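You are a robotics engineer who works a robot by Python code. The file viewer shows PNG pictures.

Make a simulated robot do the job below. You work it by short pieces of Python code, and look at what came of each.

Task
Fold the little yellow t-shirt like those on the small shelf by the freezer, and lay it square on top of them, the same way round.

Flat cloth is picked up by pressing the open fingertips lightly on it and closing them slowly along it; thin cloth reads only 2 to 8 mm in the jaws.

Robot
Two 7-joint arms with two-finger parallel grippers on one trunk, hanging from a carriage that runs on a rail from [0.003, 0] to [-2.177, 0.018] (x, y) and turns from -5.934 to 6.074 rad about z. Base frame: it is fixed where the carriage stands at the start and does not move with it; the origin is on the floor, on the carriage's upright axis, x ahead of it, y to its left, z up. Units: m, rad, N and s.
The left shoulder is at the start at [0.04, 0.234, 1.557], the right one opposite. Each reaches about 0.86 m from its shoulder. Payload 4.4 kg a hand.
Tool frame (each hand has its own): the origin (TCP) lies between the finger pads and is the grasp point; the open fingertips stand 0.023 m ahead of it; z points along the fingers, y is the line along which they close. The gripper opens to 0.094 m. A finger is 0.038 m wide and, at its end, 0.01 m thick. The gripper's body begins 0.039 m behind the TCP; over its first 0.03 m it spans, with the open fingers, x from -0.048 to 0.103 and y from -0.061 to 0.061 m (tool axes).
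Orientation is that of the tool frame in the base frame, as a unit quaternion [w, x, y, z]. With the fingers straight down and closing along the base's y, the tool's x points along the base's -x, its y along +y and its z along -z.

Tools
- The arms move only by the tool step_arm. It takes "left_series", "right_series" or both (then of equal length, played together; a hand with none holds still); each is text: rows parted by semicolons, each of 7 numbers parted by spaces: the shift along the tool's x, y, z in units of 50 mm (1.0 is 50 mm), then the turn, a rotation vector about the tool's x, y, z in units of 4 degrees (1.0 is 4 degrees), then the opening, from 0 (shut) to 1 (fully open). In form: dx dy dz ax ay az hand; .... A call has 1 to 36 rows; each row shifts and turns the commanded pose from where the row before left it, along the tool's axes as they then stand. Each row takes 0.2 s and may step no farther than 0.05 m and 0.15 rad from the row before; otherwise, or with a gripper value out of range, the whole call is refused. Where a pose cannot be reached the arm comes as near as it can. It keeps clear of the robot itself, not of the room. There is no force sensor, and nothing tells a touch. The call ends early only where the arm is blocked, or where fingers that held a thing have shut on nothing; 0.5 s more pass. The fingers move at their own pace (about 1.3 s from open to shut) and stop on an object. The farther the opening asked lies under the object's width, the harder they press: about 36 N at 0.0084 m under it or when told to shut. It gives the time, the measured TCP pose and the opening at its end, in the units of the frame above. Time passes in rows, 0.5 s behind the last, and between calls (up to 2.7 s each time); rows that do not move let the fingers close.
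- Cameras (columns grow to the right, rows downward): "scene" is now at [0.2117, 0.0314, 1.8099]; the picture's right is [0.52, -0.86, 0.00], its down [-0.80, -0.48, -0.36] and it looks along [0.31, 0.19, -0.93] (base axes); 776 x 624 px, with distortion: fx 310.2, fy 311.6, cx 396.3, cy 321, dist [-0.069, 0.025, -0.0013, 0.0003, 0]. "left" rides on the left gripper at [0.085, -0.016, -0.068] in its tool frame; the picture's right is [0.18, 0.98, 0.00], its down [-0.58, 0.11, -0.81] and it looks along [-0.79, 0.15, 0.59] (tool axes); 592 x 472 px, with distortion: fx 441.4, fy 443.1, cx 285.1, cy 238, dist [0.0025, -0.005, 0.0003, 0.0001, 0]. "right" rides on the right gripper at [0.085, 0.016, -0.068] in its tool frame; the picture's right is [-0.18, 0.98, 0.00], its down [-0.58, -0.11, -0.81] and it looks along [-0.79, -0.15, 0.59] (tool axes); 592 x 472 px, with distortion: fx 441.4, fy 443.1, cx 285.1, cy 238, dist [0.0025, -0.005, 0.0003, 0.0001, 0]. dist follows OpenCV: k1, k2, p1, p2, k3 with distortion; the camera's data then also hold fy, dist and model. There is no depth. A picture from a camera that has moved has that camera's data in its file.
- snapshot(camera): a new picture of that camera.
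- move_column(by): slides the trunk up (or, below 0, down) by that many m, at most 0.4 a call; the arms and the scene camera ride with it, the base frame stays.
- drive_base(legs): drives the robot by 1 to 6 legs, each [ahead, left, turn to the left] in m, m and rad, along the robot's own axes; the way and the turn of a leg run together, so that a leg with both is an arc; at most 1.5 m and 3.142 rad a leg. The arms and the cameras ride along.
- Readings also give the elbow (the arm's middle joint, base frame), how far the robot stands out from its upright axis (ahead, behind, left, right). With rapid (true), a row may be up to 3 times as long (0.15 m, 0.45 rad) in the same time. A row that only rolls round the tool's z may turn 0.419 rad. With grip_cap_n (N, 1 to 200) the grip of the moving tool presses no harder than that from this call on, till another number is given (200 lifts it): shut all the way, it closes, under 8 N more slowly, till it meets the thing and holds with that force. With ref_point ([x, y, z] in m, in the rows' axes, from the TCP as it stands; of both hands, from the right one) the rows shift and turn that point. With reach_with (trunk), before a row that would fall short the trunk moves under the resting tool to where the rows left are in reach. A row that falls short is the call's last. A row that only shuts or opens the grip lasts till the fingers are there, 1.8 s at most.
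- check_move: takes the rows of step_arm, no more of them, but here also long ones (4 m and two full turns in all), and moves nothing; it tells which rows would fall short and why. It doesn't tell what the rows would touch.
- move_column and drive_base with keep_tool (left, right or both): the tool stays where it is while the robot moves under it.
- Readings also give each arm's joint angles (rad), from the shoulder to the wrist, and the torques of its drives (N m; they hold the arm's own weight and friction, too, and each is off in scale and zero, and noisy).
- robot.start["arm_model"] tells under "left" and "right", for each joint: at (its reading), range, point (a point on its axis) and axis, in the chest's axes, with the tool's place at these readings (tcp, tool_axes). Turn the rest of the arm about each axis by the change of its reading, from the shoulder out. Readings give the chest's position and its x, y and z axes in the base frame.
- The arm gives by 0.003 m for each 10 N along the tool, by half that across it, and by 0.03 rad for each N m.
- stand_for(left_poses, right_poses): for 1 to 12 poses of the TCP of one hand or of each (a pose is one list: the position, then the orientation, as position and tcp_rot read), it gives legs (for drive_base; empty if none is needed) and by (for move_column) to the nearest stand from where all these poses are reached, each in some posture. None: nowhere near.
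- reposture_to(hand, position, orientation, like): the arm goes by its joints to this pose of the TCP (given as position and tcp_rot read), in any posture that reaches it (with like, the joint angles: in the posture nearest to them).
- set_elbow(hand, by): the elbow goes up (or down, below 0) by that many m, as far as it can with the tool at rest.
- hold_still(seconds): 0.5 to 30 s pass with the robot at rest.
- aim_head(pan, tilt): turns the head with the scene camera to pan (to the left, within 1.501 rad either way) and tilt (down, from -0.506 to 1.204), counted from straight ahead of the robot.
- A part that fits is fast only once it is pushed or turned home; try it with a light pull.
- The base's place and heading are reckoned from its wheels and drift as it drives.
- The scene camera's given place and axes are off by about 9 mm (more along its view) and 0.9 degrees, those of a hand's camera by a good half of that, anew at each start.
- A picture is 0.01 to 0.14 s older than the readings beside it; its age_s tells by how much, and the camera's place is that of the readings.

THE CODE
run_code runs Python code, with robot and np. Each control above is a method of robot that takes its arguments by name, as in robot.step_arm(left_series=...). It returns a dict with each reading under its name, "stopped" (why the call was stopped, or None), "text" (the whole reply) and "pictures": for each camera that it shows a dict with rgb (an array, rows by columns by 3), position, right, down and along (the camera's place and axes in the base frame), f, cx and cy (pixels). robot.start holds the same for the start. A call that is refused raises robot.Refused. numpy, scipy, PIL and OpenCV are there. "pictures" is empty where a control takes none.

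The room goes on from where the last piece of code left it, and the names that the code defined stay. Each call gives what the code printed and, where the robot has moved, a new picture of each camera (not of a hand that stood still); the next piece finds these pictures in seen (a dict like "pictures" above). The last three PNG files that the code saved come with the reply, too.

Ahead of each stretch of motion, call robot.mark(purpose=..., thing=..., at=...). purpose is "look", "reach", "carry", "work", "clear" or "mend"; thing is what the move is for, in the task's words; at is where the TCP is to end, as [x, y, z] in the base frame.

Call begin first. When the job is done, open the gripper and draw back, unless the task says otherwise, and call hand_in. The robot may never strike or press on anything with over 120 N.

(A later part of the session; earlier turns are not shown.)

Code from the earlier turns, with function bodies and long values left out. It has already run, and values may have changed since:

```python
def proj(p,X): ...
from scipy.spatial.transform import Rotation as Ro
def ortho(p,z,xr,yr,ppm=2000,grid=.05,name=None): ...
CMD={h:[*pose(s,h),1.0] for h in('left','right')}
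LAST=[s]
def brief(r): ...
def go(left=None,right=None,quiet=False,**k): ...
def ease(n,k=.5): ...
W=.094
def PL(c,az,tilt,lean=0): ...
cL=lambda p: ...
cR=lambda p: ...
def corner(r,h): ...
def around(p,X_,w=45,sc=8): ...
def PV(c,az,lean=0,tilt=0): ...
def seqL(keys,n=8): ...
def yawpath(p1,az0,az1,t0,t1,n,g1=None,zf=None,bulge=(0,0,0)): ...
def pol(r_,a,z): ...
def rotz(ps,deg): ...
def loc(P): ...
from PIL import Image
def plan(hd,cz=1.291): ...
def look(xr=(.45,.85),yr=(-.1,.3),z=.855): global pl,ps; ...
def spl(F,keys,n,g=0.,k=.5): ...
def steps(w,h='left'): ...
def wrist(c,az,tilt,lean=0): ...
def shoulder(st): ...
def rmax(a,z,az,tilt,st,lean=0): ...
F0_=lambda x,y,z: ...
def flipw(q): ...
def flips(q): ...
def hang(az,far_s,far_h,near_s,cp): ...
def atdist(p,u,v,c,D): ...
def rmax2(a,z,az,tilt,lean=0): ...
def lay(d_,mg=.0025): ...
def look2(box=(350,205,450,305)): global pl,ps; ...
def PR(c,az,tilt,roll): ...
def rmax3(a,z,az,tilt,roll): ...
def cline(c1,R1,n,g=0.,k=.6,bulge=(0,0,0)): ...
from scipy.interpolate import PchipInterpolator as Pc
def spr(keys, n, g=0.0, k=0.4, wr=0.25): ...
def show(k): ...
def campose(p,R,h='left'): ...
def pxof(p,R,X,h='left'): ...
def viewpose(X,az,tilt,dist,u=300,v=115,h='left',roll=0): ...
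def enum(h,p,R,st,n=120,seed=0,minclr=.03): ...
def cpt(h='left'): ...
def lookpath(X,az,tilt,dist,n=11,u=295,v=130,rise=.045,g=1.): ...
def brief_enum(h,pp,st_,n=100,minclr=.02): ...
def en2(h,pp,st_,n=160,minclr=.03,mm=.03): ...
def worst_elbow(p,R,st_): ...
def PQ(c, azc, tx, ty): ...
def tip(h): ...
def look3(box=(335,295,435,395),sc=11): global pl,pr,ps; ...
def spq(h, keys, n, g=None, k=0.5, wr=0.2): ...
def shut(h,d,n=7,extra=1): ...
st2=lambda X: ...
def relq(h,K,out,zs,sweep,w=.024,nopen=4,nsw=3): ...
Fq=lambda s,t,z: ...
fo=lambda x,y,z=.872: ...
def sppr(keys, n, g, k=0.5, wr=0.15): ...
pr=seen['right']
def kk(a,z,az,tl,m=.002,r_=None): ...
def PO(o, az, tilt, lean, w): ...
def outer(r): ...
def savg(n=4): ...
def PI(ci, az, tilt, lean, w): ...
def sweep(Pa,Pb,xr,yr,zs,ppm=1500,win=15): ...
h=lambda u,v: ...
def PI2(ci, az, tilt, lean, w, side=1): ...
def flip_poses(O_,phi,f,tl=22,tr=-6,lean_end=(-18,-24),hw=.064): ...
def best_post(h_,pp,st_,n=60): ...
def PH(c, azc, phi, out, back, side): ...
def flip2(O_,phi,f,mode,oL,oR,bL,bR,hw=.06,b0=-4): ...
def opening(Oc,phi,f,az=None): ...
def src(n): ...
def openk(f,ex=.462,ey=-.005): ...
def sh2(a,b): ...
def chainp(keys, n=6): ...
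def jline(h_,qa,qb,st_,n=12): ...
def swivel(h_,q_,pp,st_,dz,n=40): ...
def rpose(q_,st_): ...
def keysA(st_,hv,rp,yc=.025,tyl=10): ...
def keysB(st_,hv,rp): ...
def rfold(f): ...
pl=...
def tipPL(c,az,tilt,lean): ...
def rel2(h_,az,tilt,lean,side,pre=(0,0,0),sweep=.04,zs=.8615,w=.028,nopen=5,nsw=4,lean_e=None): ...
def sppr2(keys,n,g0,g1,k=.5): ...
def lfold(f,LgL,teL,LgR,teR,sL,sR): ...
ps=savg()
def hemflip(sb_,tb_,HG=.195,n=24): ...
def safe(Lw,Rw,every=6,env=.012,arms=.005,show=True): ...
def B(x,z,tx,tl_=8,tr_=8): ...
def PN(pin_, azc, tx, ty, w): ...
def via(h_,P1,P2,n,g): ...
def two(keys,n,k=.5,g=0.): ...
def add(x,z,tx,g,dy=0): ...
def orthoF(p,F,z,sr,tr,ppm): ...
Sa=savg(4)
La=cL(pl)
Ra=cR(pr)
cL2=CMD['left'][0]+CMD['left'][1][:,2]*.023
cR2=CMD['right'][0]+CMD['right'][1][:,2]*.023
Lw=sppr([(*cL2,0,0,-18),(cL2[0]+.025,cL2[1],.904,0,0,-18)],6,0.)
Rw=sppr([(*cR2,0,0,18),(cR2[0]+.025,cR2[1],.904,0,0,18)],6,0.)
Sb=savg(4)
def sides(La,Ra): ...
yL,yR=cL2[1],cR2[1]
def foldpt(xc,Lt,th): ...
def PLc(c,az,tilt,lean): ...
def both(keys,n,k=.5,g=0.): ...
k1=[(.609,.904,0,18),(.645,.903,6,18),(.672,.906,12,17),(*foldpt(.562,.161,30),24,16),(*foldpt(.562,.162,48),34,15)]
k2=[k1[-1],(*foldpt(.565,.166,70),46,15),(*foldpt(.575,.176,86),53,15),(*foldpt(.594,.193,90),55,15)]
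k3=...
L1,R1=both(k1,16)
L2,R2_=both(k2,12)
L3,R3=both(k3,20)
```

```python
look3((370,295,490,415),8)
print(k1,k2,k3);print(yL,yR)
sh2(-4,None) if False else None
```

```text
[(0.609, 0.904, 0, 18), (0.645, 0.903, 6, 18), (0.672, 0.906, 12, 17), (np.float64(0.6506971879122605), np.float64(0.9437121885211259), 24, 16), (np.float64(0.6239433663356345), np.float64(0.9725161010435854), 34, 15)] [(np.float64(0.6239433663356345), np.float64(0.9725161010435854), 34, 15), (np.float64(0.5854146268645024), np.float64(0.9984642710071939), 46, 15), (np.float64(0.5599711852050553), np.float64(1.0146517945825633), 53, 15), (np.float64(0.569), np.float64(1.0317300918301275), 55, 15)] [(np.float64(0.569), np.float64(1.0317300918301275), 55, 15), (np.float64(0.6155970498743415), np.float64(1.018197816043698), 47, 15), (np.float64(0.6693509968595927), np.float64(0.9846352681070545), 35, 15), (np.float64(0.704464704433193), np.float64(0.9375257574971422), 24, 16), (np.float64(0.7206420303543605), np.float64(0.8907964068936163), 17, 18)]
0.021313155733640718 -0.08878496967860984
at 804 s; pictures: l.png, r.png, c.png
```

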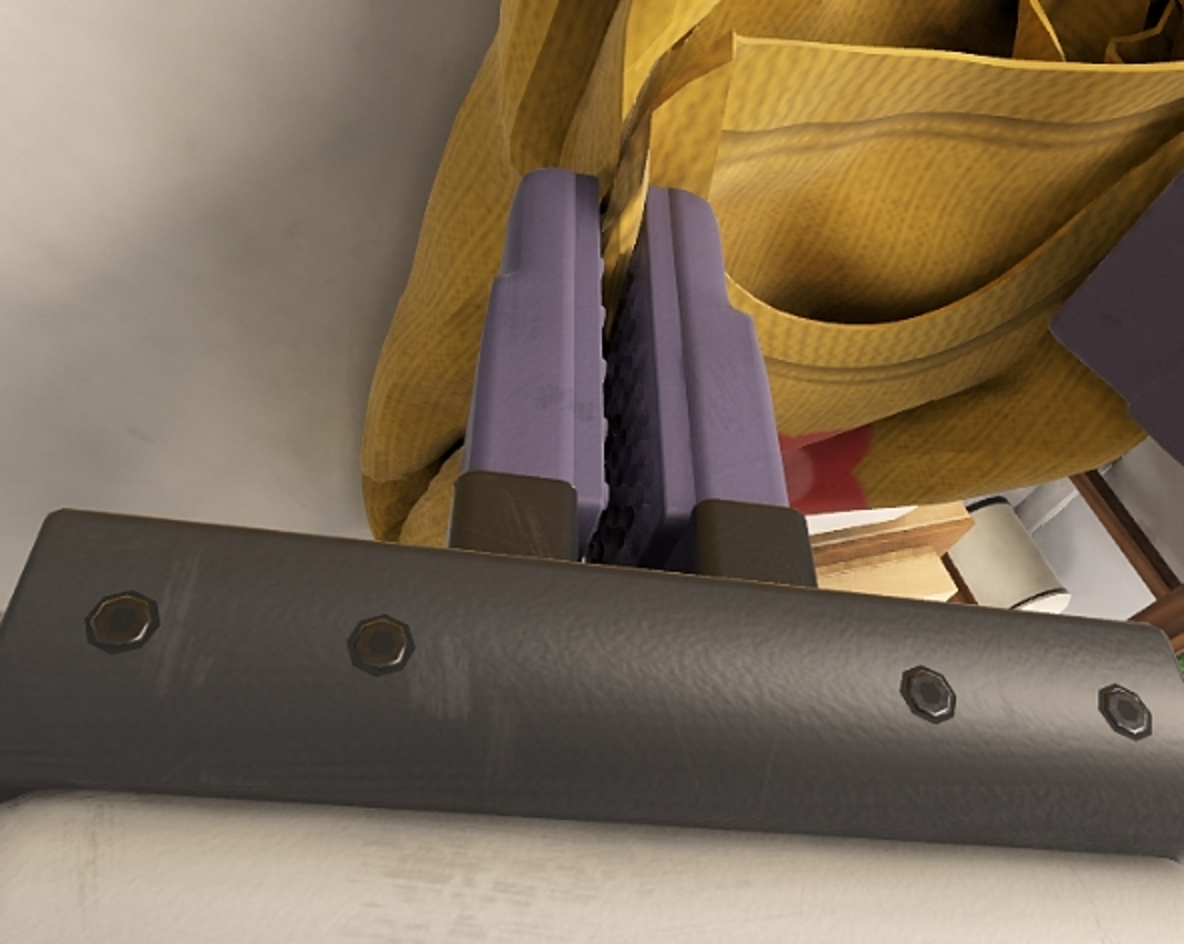

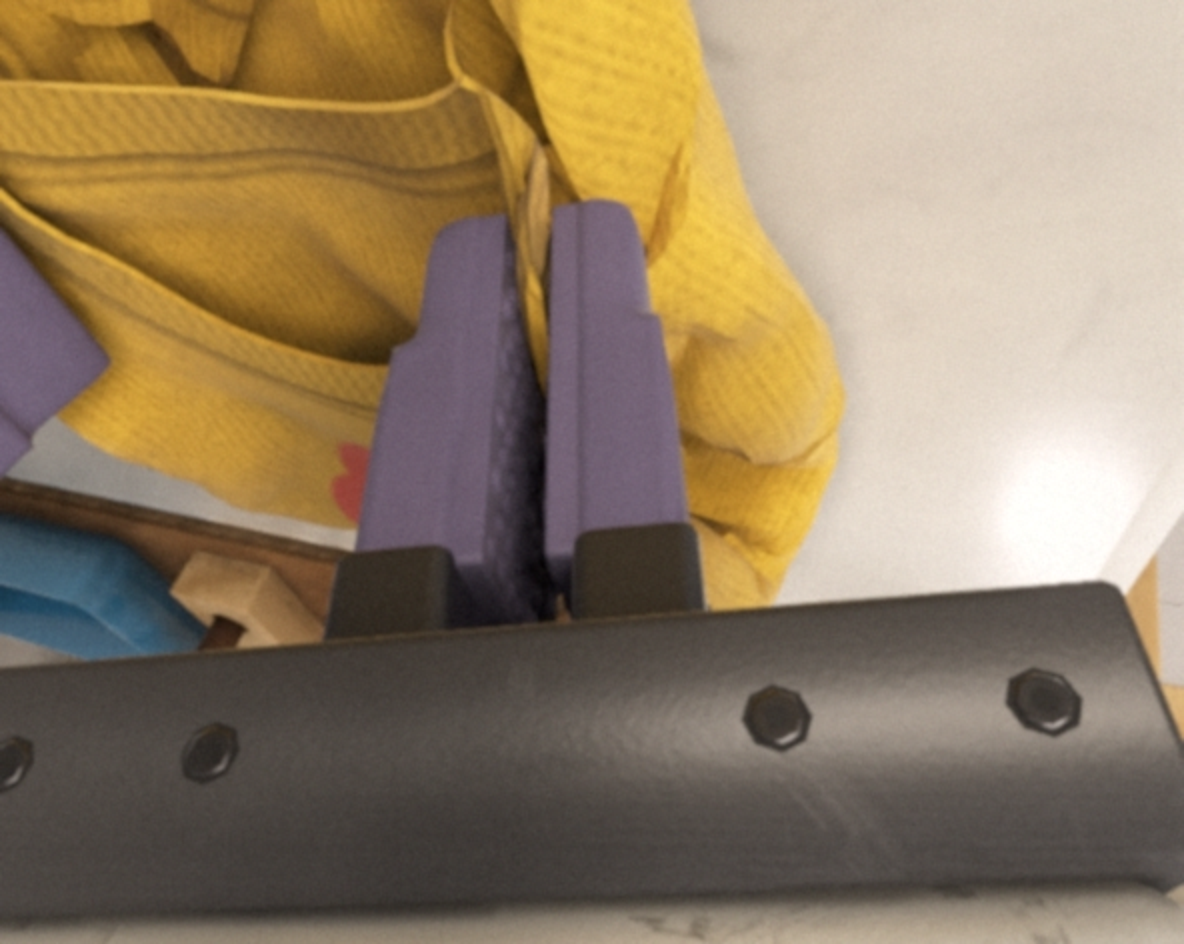

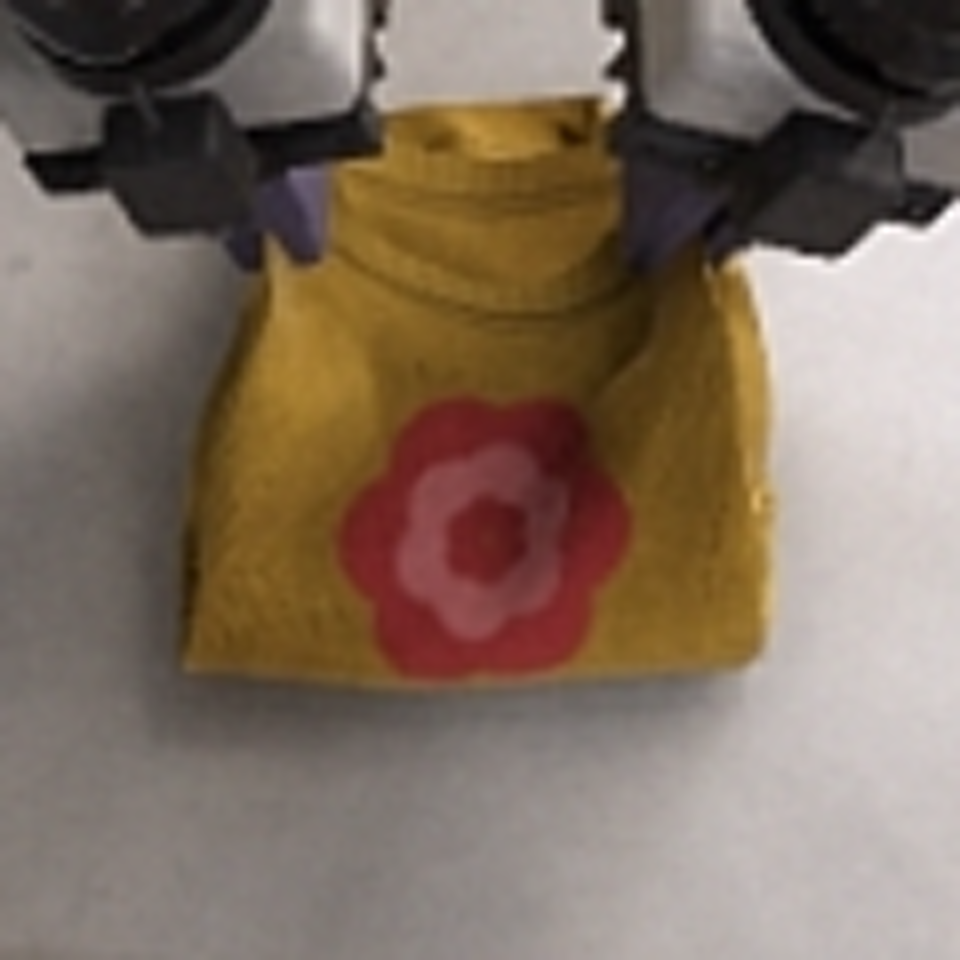

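```python
def retilt(k,ts): return [(float(a),float(b),t,l) for (a,b,_,l),t in zip(k,ts)]
k1b=retilt(k1,[0,6,12,22,29]);k2b=retilt(k2,[29,35,39,41]);k3b=retilt(k3,[41,38,31,23,17])
L1,R1=both(k1b,14);L2,R2_=both(k2b,9);L3,R3=both(k3b,16)
print(safe(L1+L2+L3,R1+R2_+R3,every=4))
print(safe(L1,R1,show=False))
```

```text
0       err 0.000 0.000 arms 0.031 L wall 0.086 R lid 0.095 elb [0.39 0.29 1.19] [ 0.38 -0.36  1.13] [ 1.4  0.2 -1.8  1.1  1.8 -1.  -2.4] [ 1.1  0.5 -1.3  1.3  1.4 -1.2 -2.4]
4       err 0.000 0.000 arms 0.030 L lid 0.094 R lid 0.094 elb [0.39 0.27 1.19] [ 0.38 -0.35  1.13] [ 1.4  0.1 -1.8  0.9  1.8 -0.9 -2.5] [ 1.1  0.4 -1.3  1.2  1.3 -1.1 -2.4]
8       err 0.000 0.000 arms 0.025 L wall 0.076 R lid 0.126 elb [0.39 0.3  1.23] [ 0.37 -0.38  1.14] [ 1.5  0.2 -2.   1.2  1.5 -0.7 -2.1] [ 1.2  0.5 -1.4  1.4  1.1 -1.1 -2.2]
12      err 0.000 0.000 arms 0.022 L wall 0.053 R lid 0.154 elb [0.39 0.32 1.27] [ 0.36 -0.41  1.15] [ 1.6  0.2 -2.   1.5  1.2 -0.7 -1.8] [ 1.2  0.6 -1.4  1.7  0.9 -1.1 -2.1]
16      err 0.000 0.000 arms 0.021 L wall 0.035 R lid 0.171 elb [0.39 0.34 1.28] [ 0.35 -0.43  1.15] [ 1.6  0.3 -2.   1.6  1.  -0.8 -1.6] [ 1.2  0.7 -1.4  1.8  0.8 -1.1 -1.9]
20      err 0.000 0.000 arms 0.022 L wall 0.015 R table 0.189 elb [0.38 0.36 1.29] [ 0.34 -0.44  1.15] [ 1.7  0.4 -2.   1.9  0.7 -0.9 -1.4] [ 1.1  0.7 -1.4  2.   0.6 -1.2 -1.8]
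24      err 0.000 0.000 arms 0.021 L wall 0.020 R lid 0.205 elb [0.38 0.35 1.3 ] [ 0.35 -0.44  1.16] [ 1.7  0.3 -2.   1.8  0.8 -0.9 -1.4] [ 1.2  0.7 -1.4  2.   0.7 -1.2 -1.9]
28      err 0.000 0.000 arms 0.021 L wall 0.047 R lid 0.187 elb [0.39 0.33 1.29] [ 0.36 -0.41  1.16] [ 1.7  0.3 -2.   1.5  1.  -0.7 -1.6] [ 1.2  0.6 -1.4  1.7  0.8 -1.1 -2. ]
32      err 0.000 0.000 arms 0.023 L wall 0.092 R lid 0.146 elb [0.4  0.28 1.25] [ 0.38 -0.37  1.15] [ 1.5  0.1 -2.   1.1  1.5 -0.7 -2.1] [ 1.2  0.5 -1.4  1.3  1.1 -1.  -2.3]
36      err 0.000 0.000 arms 0.028 L lid 0.097 R lid 0.097 elb [0.39 0.23 1.18] [ 0.39 -0.32  1.14] [ 1.4  0.  -1.9  0.7  1.8 -0.8 -2.6] [ 1.2  0.4 -1.4  1.   1.3 -1.  -2.5]
38      err 0.000 0.000 arms 0.031 L lid 0.079 R lid 0.079 elb [0.38 0.2  1.16] [ 0.39 -0.31  1.13] [ 1.3 -0.1 -1.8  0.5  1.8 -0.8 -2.8] [ 1.2  0.3 -1.3  0.9  1.3 -1.  -2.6]
worst [0.0002 0.0002] [0.0215 0.014  0.0789]
OK
True
worst [0.0002 0.0002] [0.0215 0.05   0.0938]
check: every row is in reach
OK
True
at 804 s; pictures: scene
```

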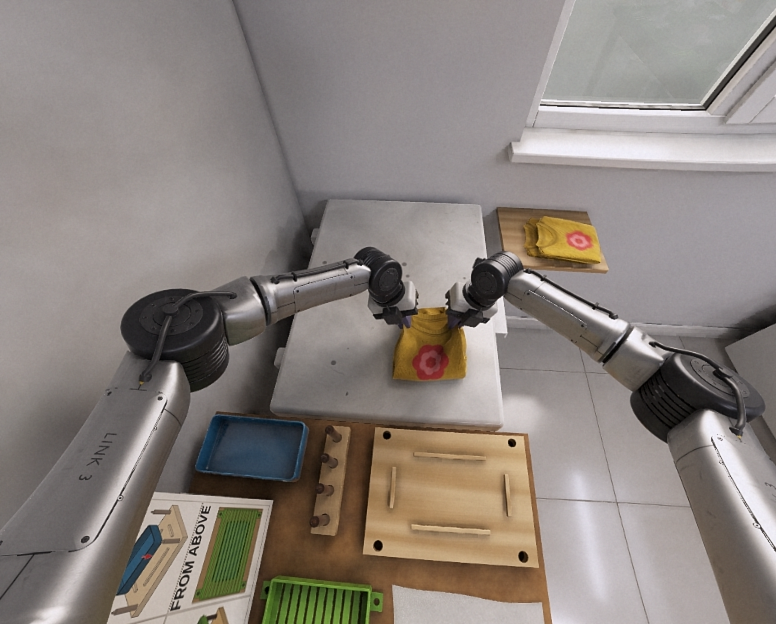

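```python
k2b=retilt(k2,[29,33,36,37]);k3b=retilt(k3,[37,35,30,23,17])
L2,R2_=both(k2b,9);L3,R3=both(k3b,16)
if safe(L1,R1,show=False):
    robot.mark(purpose='work',thing='yellow t-shirt',at=[round(float(v),3) for v in L1[-1][0]])
    go(L1,R1)
    look3((370,275,490,395),8)
```

```text
worst [0.0002 0.0002] [0.0215 0.05   0.0938]
check: every row is in reach
OK
t 806.8 stopped None base [0.0009, 0.004, 0.061] chest [-0.0001, -0.0, 1.2712]
left [0.6129 0.0262 0.9919] dev mm [-0.3 -1.1 -0. ] deg 0.48 w 0.0045 elb [0.392, 0.325, 1.27] 
   q [1.606, 0.257, -2.039, 1.497, 1.134, -0.714, -1.733] tau [31.43, 0.52, 12.03, -1.54, -0.3, 0.42, -0.06]
right [ 0.6149 -0.0944  0.9916] dev mm [-0.3  0.3 -0.3] deg 0.20 w 0.0045 elb [0.36, -0.41, 1.148] 
   q [1.161, 0.628, -1.389, 1.679, 0.899, -1.075, -2.035] tau [21.83, 3.72, 7.42, 2.19, -0.91, 0.24, 0.16]
at 808 s; pictures: scene, right, left, l.png, r.png, c.png
```

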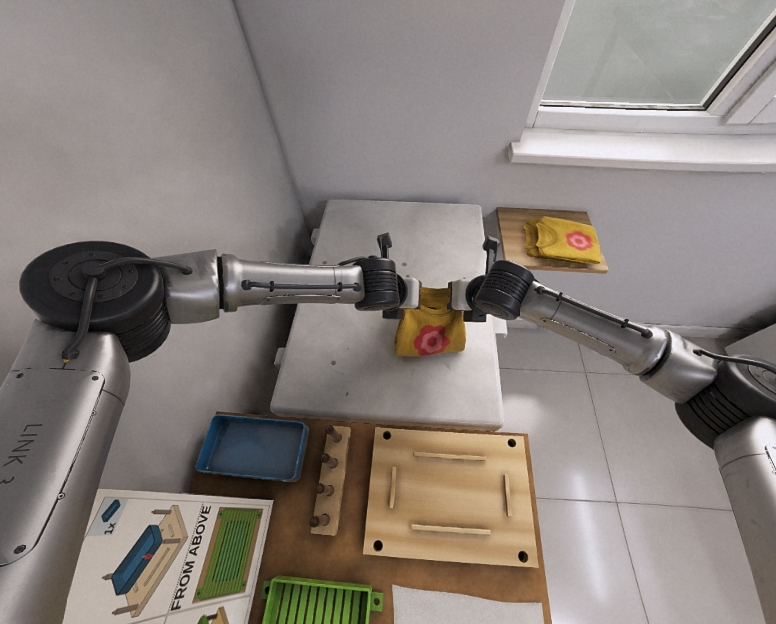

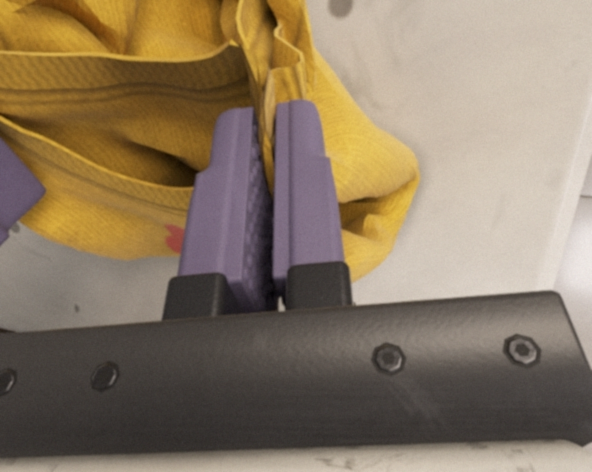

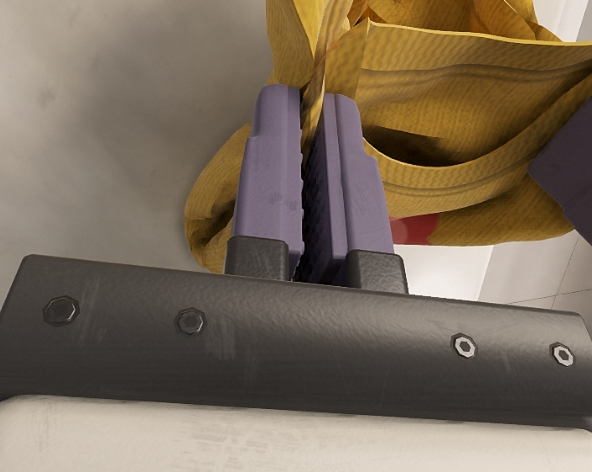

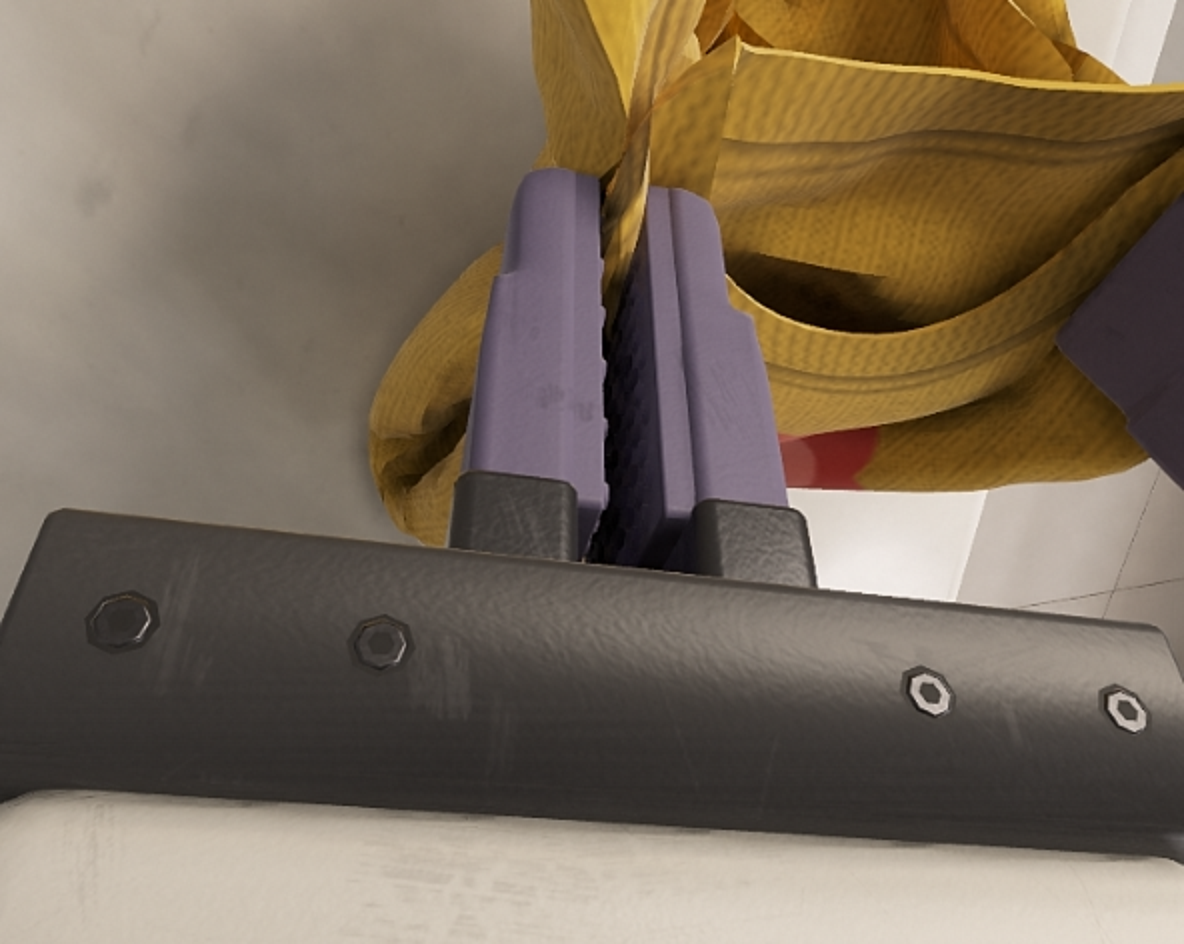

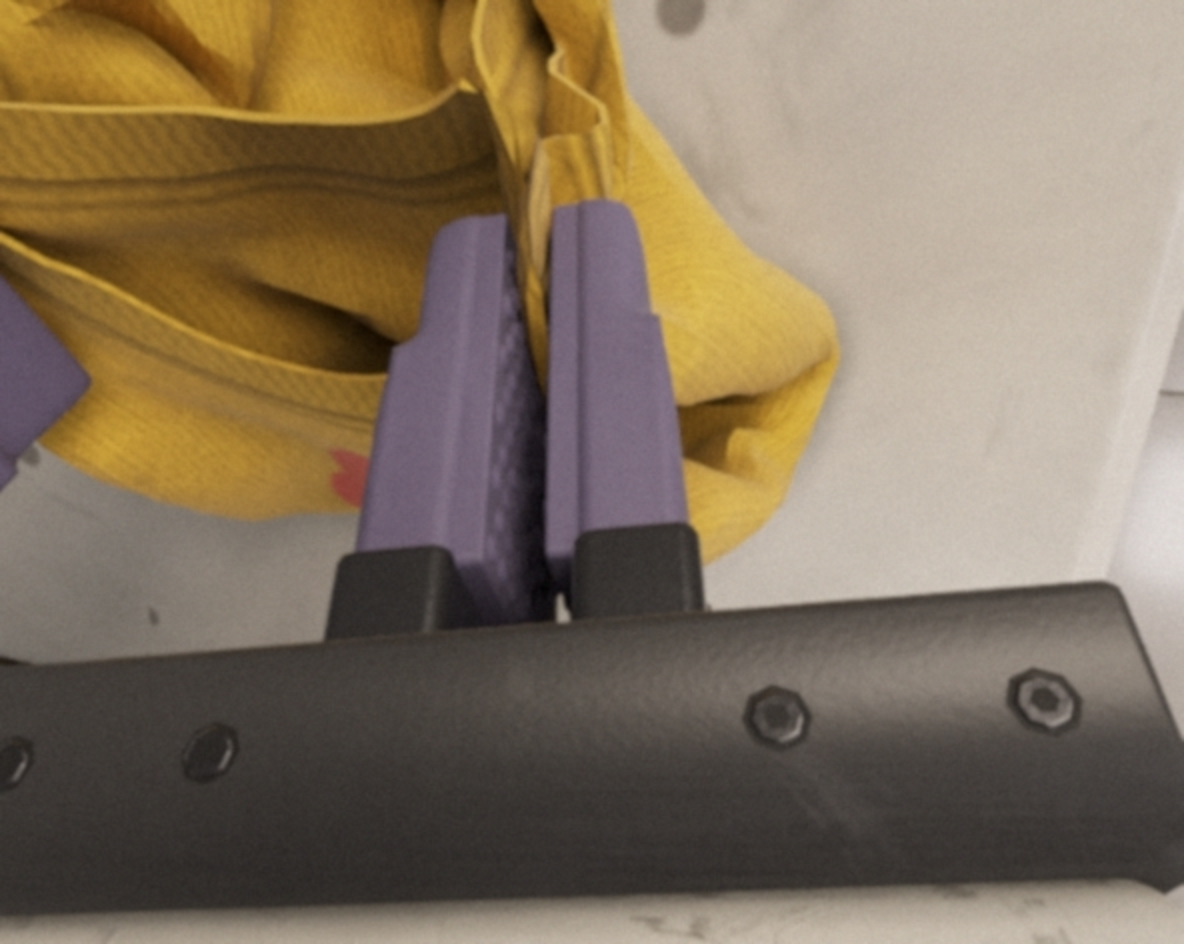

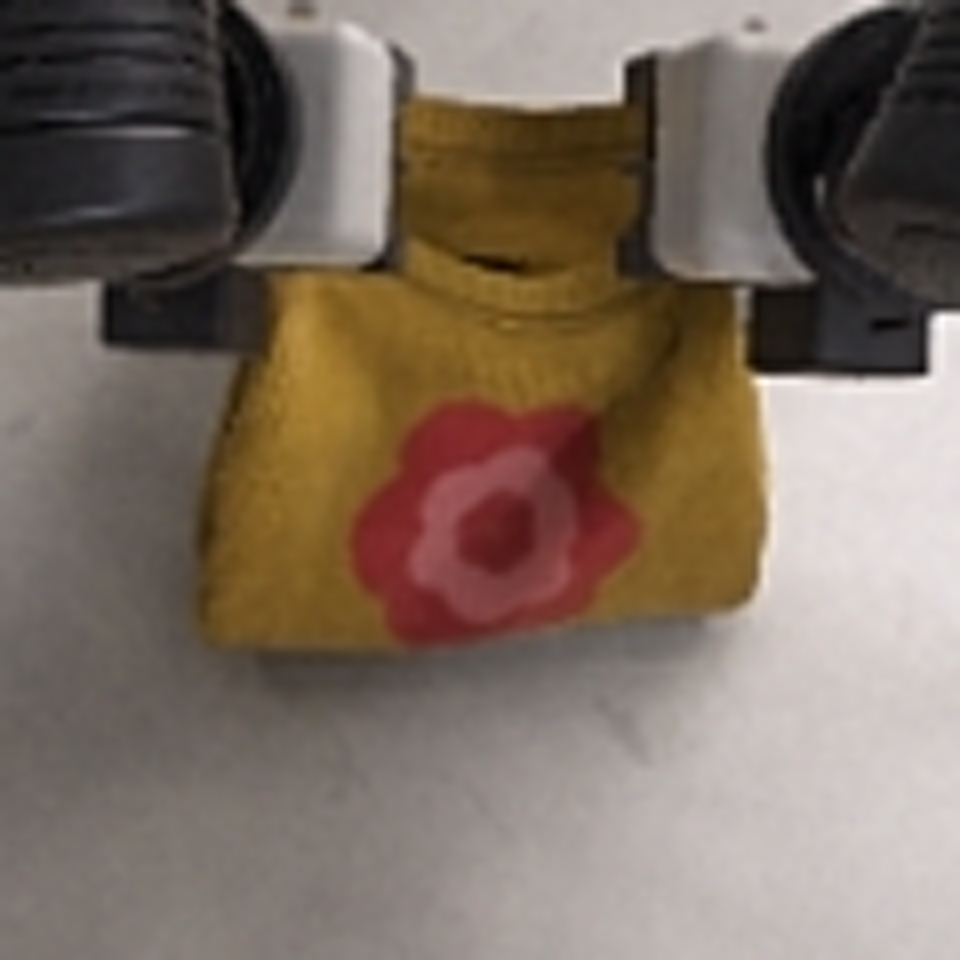

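```python
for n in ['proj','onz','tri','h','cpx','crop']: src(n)
from PIL import ImageDraw
def overlay(p,lines,name,sc=2):
    im=Image.fromarray(p['rgb']).resize((p['rgb'].shape[1]*sc,p['rgb'].shape[0]*sc));d=ImageDraw.Draw(im)
    for pts,col in lines:
        P=[]
        for a,b in zip(pts,pts[1:]):
            for f in np.linspace(0,1,12): P.append(np.array(a)+(np.array(b)-np.array(a))*f)
        q=[tuple((np.array(proj(p,x)).ravel()[:2]+.5)*sc-.5) for x in P]
        d.line(q,fill=col,width=2)
    im.save(name)
rect=[(0.545,0.045,0.855),(0.74,0.055,0.855),(0.75,-0.11,0.855),(0.555,-0.12,0.855),(0.545,0.045,0.855)]
overlay(pl,[(rect,'cyan')],'l.png');overlay(pr,[(rect,'cyan')],'r.png');overlay(ps,[(rect,'cyan')],'c.png',sc=6)
Image.open('c.png').crop((360*6,260*6,500*6,380*6)).save('c.png')
```

```text
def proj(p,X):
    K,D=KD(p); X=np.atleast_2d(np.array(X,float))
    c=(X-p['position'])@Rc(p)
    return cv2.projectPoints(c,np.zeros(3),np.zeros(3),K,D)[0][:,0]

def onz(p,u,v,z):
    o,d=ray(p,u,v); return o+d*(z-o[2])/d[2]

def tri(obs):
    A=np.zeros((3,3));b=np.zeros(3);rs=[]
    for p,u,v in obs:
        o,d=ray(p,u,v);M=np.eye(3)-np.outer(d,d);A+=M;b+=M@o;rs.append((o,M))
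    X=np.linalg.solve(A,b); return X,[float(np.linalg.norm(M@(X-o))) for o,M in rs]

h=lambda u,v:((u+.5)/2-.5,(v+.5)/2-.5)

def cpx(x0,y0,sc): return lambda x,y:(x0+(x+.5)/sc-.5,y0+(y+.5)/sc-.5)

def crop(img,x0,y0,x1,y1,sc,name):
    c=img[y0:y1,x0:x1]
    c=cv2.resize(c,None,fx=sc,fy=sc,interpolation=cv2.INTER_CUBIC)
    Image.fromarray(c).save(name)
at 808 s; pictures: l.png, r.png, c.png
```

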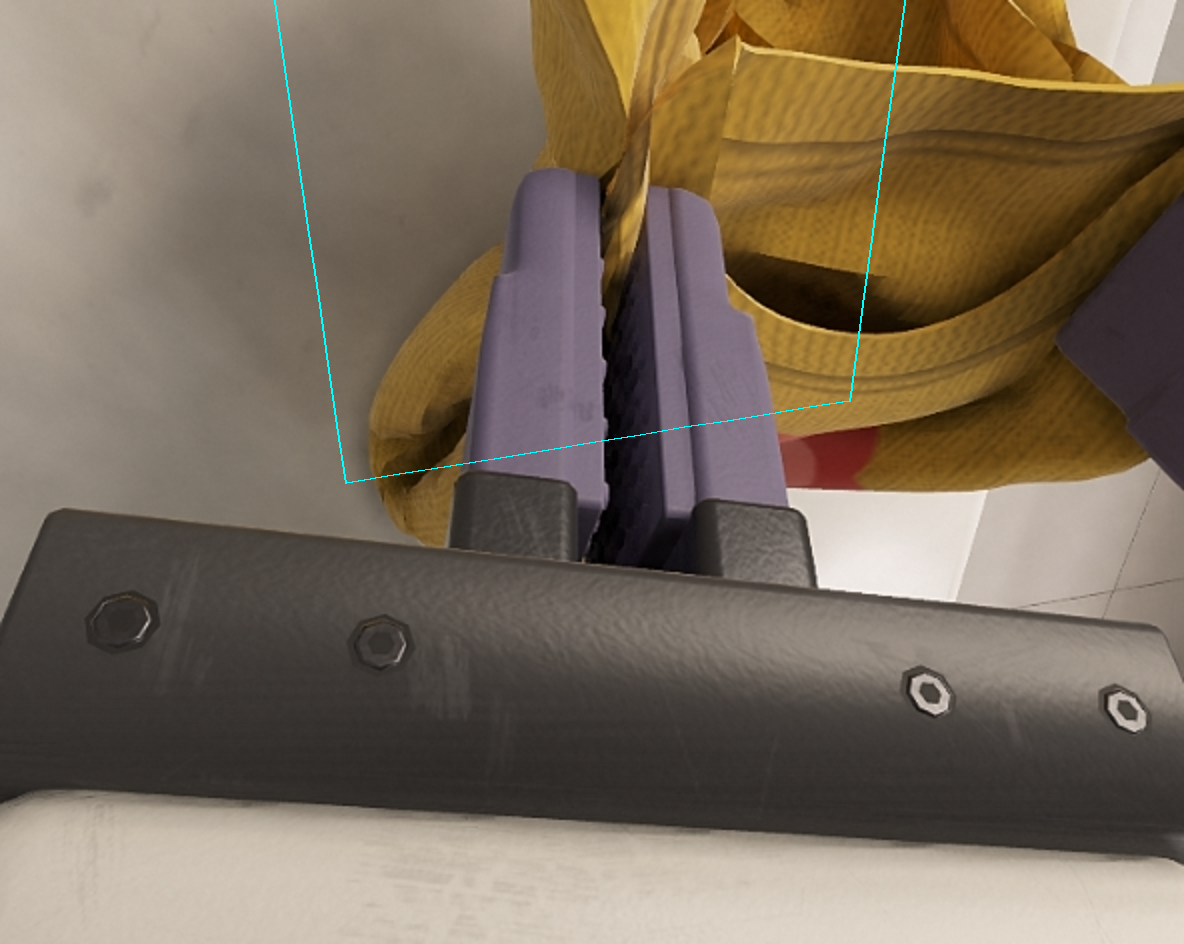

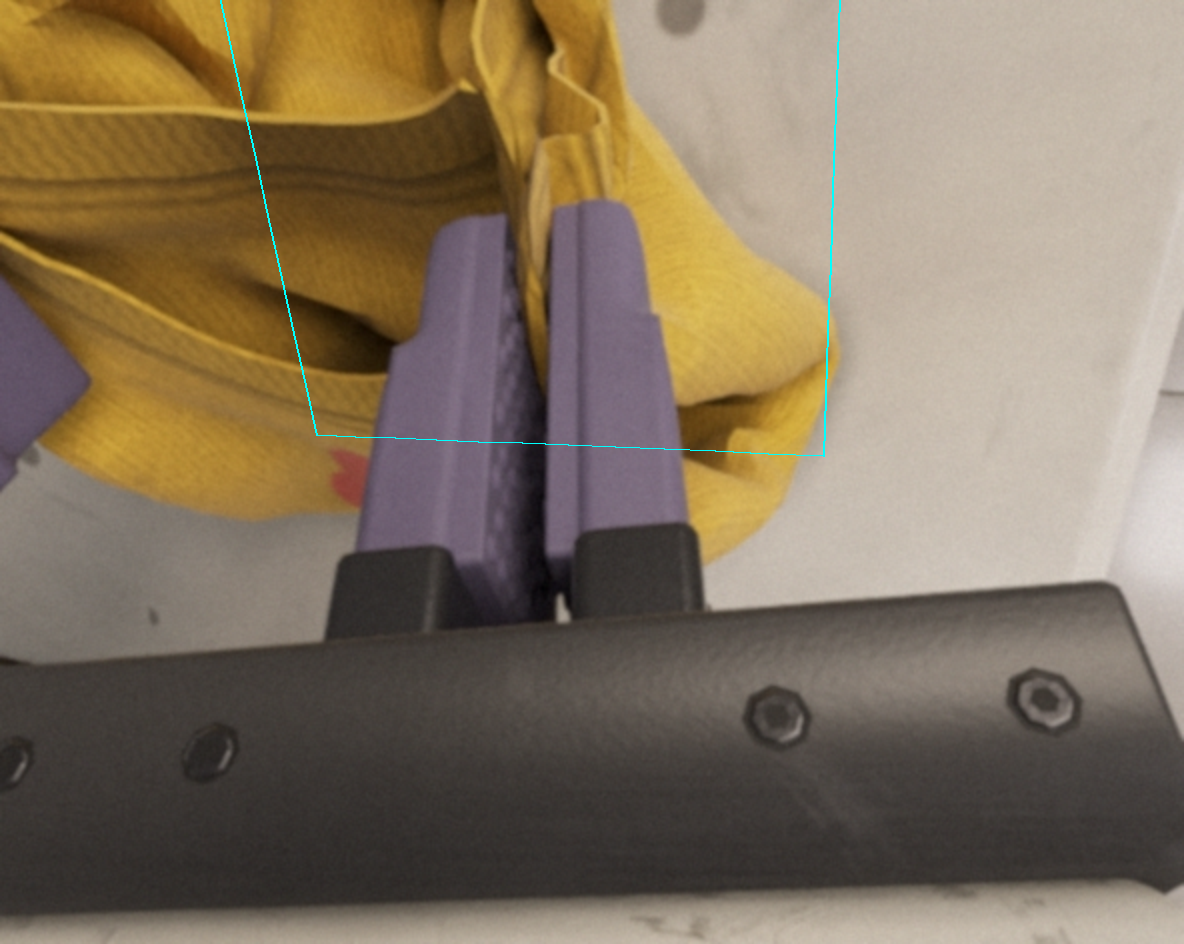

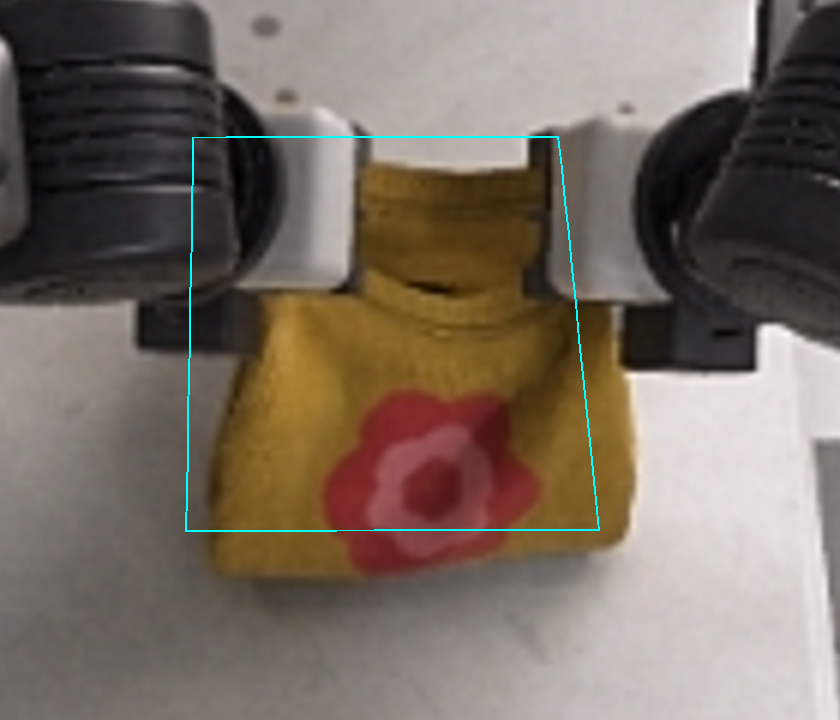

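```python
kA=[(0.6239,0.9725,29,15),(0.655,0.937,20,16),(0.676,0.899,8,18),(0.684,0.874,0,18)]
LA,RA=both(kA,11)
def relside(y0,sg,x,z0,lean=18,w=.024,sweep=.042):
    # sg=+1: left hand (outward is +y)
    out=[];Rm=PL([0,0,0],0,0,-sg*lean)[1];yax=Rm[:,1]*np.sign(Rm[2,1]) # closing axis, pointing up/inward
    c0=np.array([x,y0,z0])
    for i in range(1,5):
        g=min(1,i/3)*w/W;s=np.clip((i-1)/3,0,1)*(w-.0045)/2
        c=c0+yax*s*.4
        out.append((c-Rm[:,2]*.023,Rm,g))
    for f in ease(6,.5):
        c2=c+np.array([0,sg*sweep*f,-.004*min(1,2*f)]);out.append((c2-Rm[:,2]*.023,Rm,w/W))
    for f in ease(5,.5):
        c3=c2+np.array([-.01*f,sg*.03*f**.7,.075*f**1.3]);out.append((c3-Rm[:,2]*.023,Rm,w/W))
    return out
LB=relside(yL,1,.684,.874);RB=relside(yR,-1,.686,.874)
for w in (LB[0],LB[3],LB[9],LB[-1]):
    p,R,g=w;print((p+R[:,2]*.023+R[:,1]*(g*W/2+.005)).round(4),(p+R[:,2]*.023-R[:,1]*(g*W/2+.005)).round(4))
safe(LA+LB,RA+RB,every=4)
```

```text
[0.684  0.0128 0.8768] [0.684  0.0299 0.8712]
[0.684  0.0014 0.8805] [0.684  0.0338 0.87  ]
[0.684  0.0434 0.8765] [0.684  0.0758 0.866 ]
[0.674  0.0734 0.9515] [0.674  0.1058 0.941 ]
0       err 0.000 0.000 arms 0.022 L wall 0.054 R lid 0.154 elb [0.39 0.32 1.27] [ 0.36 -0.41  1.15] [ 1.6  0.2 -2.   1.5  1.2 -0.7 -1.8] [ 1.2  0.6 -1.4  1.7  0.9 -1.1 -2.1]
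4       err 0.000 0.000 arms 0.025 L wall 0.082 R lid 0.123 elb [0.39 0.29 1.23] [ 0.38 -0.37  1.14] [ 1.5  0.2 -2.   1.2  1.6 -0.7 -2.2] [ 1.2  0.5 -1.4  1.4  1.2 -1.1 -2.3]
8       err 0.000 0.000 arms 0.031 L lid 0.080 R lid 0.080 elb [0.39 0.21 1.17] [ 0.39 -0.31  1.13] [ 1.3 -0.  -1.8  0.6  1.9 -1.  -2.7] [ 1.2  0.4 -1.3  0.9  1.4 -1.2 -2.6]
12      err 0.011 0.000 arms 0.031 L lid 0.066 R lid 0.066 elb [0.37 0.13 1.15] [ 0.4  -0.28  1.13] [ 1.2 -0.3 -1.7  0.1  1.9 -1.2 -3. ] [ 1.2  0.3 -1.3  0.7  1.5 -1.2 -2.7]
16      err 0.009 0.000 arms 0.050 L lid 0.065 R lid 0.064 elb [0.37 0.14 1.15] [ 0.4  -0.29  1.13] [ 1.2 -0.2 -1.7  0.1  1.9 -1.2 -3. ] [ 1.2  0.3 -1.3  0.8  1.5 -1.2 -2.7]
20      err 0.003 0.000 arms 0.108 L lid 0.063 R lid 0.062 elb [0.38 0.17 1.15] [ 0.39 -0.31  1.13] [ 1.2 -0.1 -1.7  0.2  1.9 -1.2 -3. ] [ 1.1  0.3 -1.3  0.8  1.5 -1.2 -2.7]
24      err 0.000 0.000 arms 0.161 L wall 0.095 R lid 0.123 elb [0.39 0.28 1.19] [ 0.39 -0.36  1.15] [ 1.4  0.1 -1.7  0.7  1.8 -1.2 -2.7] [ 1.2  0.5 -1.3  1.   1.5 -1.3 -2.6]
25      err 0.000 0.000 arms 0.167 L wall 0.085 R lid 0.137 elb [0.39 0.29 1.2 ] [ 0.39 -0.36  1.16] [ 1.4  0.2 -1.7  0.8  1.8 -1.2 -2.7] [ 1.2  0.5 -1.3  1.   1.5 -1.3 -2.6]
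worst [0.0113 0.0002] [0.0217 0.0536 0.0623]
NOT OK
at 808 s; pictures: none, as the robot has not moved
```

```python
kA=[(0.6239,0.9725,29,15),(0.650,0.937,21,16),(0.666,0.900,11,18),(0.671,0.875,6,18)]
LA,RA=both(kA,11)
def relside(y0,sg,x,z0,tilt=6,lean=18,w=.024,sweep=.042):
    out=[];Rm=Ro.from_euler('y',-tilt,degrees=True).as_matrix()@PL([0,0,0],0,0,-sg*lean)[1];yax=Rm[:,1]*np.sign(Rm[2,1])
    c0=np.array([x,y0,z0])
    for i in range(1,5):
        g=min(1,i/3)*w/W;s=np.clip((i-1)/3,0,1)*(w-.0045)/2
        c=c0+yax*s*.4
        out.append((c-Rm[:,2]*.023,Rm,g))
    for f in ease(6,.5):
        c2=c+np.array([0,sg*sweep*f,-.005*min(1,2*f)]);out.append((c2-Rm[:,2]*.023,Rm,w/W))
    for f in ease(5,.5):
        c3=c2+np.array([-.005*f,sg*.025*f**.7,.08*f**1.3]);out.append((c3-Rm[:,2]*.023,Rm,w/W))
    return out
LB=relside(yL,1,.671,.875);RB=relside(yR,-1,.673,.875)
if safe(LA+LB,RA+RB,every=4):
    robot.mark(purpose='carry',thing='yellow t-shirt',at=[round(float(v),3) for v in LA[-1][0]])
    go(LA,RA)
    look3((370,275,490,395),8)
```

```text
0       err 0.000 0.000 arms 0.022 L wall 0.053 R lid 0.154 elb [0.39 0.32 1.27] [ 0.36 -0.41  1.15] [ 1.6  0.2 -2.   1.5  1.2 -0.7 -1.8] [ 1.2  0.6 -1.4  1.7  0.9 -1.1 -2.1]
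4       err 0.000 0.000 arms 0.025 L wall 0.078 R lid 0.122 elb [0.39 0.3  1.23] [ 0.37 -0.38  1.14] [ 1.5  0.2 -2.   1.2  1.5 -0.7 -2.1] [ 1.2  0.5 -1.4  1.4  1.1 -1.  -2.2]
8       err 0.000 0.000 arms 0.031 L lid 0.080 R lid 0.080 elb [0.39 0.25 1.18] [ 0.39 -0.34  1.13] [ 1.3  0.1 -1.9  0.8  1.8 -0.9 -2.6] [ 1.1  0.4 -1.4  1.1  1.4 -1.1 -2.5]
12      err 0.000 0.000 arms 0.028 L lid 0.066 R lid 0.066 elb [0.39 0.23 1.17] [ 0.39 -0.32  1.12] [ 1.3 -0.  -1.8  0.6  1.9 -1.  -2.7] [ 1.1  0.4 -1.4  1.   1.4 -1.1 -2.6]
16      err 0.000 0.000 arms 0.048 L lid 0.064 R lid 0.064 elb [0.39 0.24 1.17] [ 0.39 -0.33  1.12] [ 1.3  0.  -1.8  0.7  1.9 -0.9 -2.7] [ 1.1  0.4 -1.4  1.   1.4 -1.1 -2.6]
20      err 0.000 0.000 arms 0.107 L lid 0.062 R lid 0.062 elb [0.39 0.26 1.17] [ 0.38 -0.34  1.12] [ 1.3  0.1 -1.8  0.7  1.9 -0.9 -2.7] [ 1.1  0.4 -1.3  1.   1.4 -1.1 -2.6]
24      err 0.000 0.000 arms 0.152 L wall 0.064 R lid 0.127 elb [0.39 0.31 1.21] [ 0.38 -0.38  1.15] [ 1.4  0.2 -1.8  1.   1.8 -1.  -2.6] [ 1.2  0.5 -1.3  1.2  1.4 -1.2 -2.5]
25      err 0.000 0.000 arms 0.157 L wall 0.057 R lid 0.142 elb [0.39 0.32 1.22] [ 0.38 -0.39  1.16] [ 1.5  0.2 -1.8  1.   1.8 -1.  -2.6] [ 1.2  0.6 -1.3  1.2  1.5 -1.2 -2.5]
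worst [0.0001 0.0002] [0.0217 0.0532 0.062 ]
check: every row is in reach
OK
t 810.5 stopped None base [0.0009, 0.004, 0.061] chest [-0.0, 0.0002, 1.2713]
left [0.6682 0.0281 0.8958] dev mm [-0.5 -0.3 -1. ] deg 0.21 w 0.0045 elb [0.387, 0.231, 1.164] 
   q [1.3, 0.012, -1.815, 0.665, 1.834, -0.949, -2.649] tau [34.64, -0.82, 7.05, -0.07, 0.03, 0.38, -0.02]
right [ 0.671  -0.0951  0.896 ] dev mm [ 0.3  0.8 -0.8] deg 0.31 w 0.0045 elb [0.386, -0.319, 1.12] 
   q [1.119, 0.367, -1.342, 0.99, 1.384, -1.115, -2.555] tau [25.06, 3.3, 4.98, 2.69, -0.41, 0.17, 0.27]
at 811 s; pictures: scene, right, left, l.png, r.png, c.png
```

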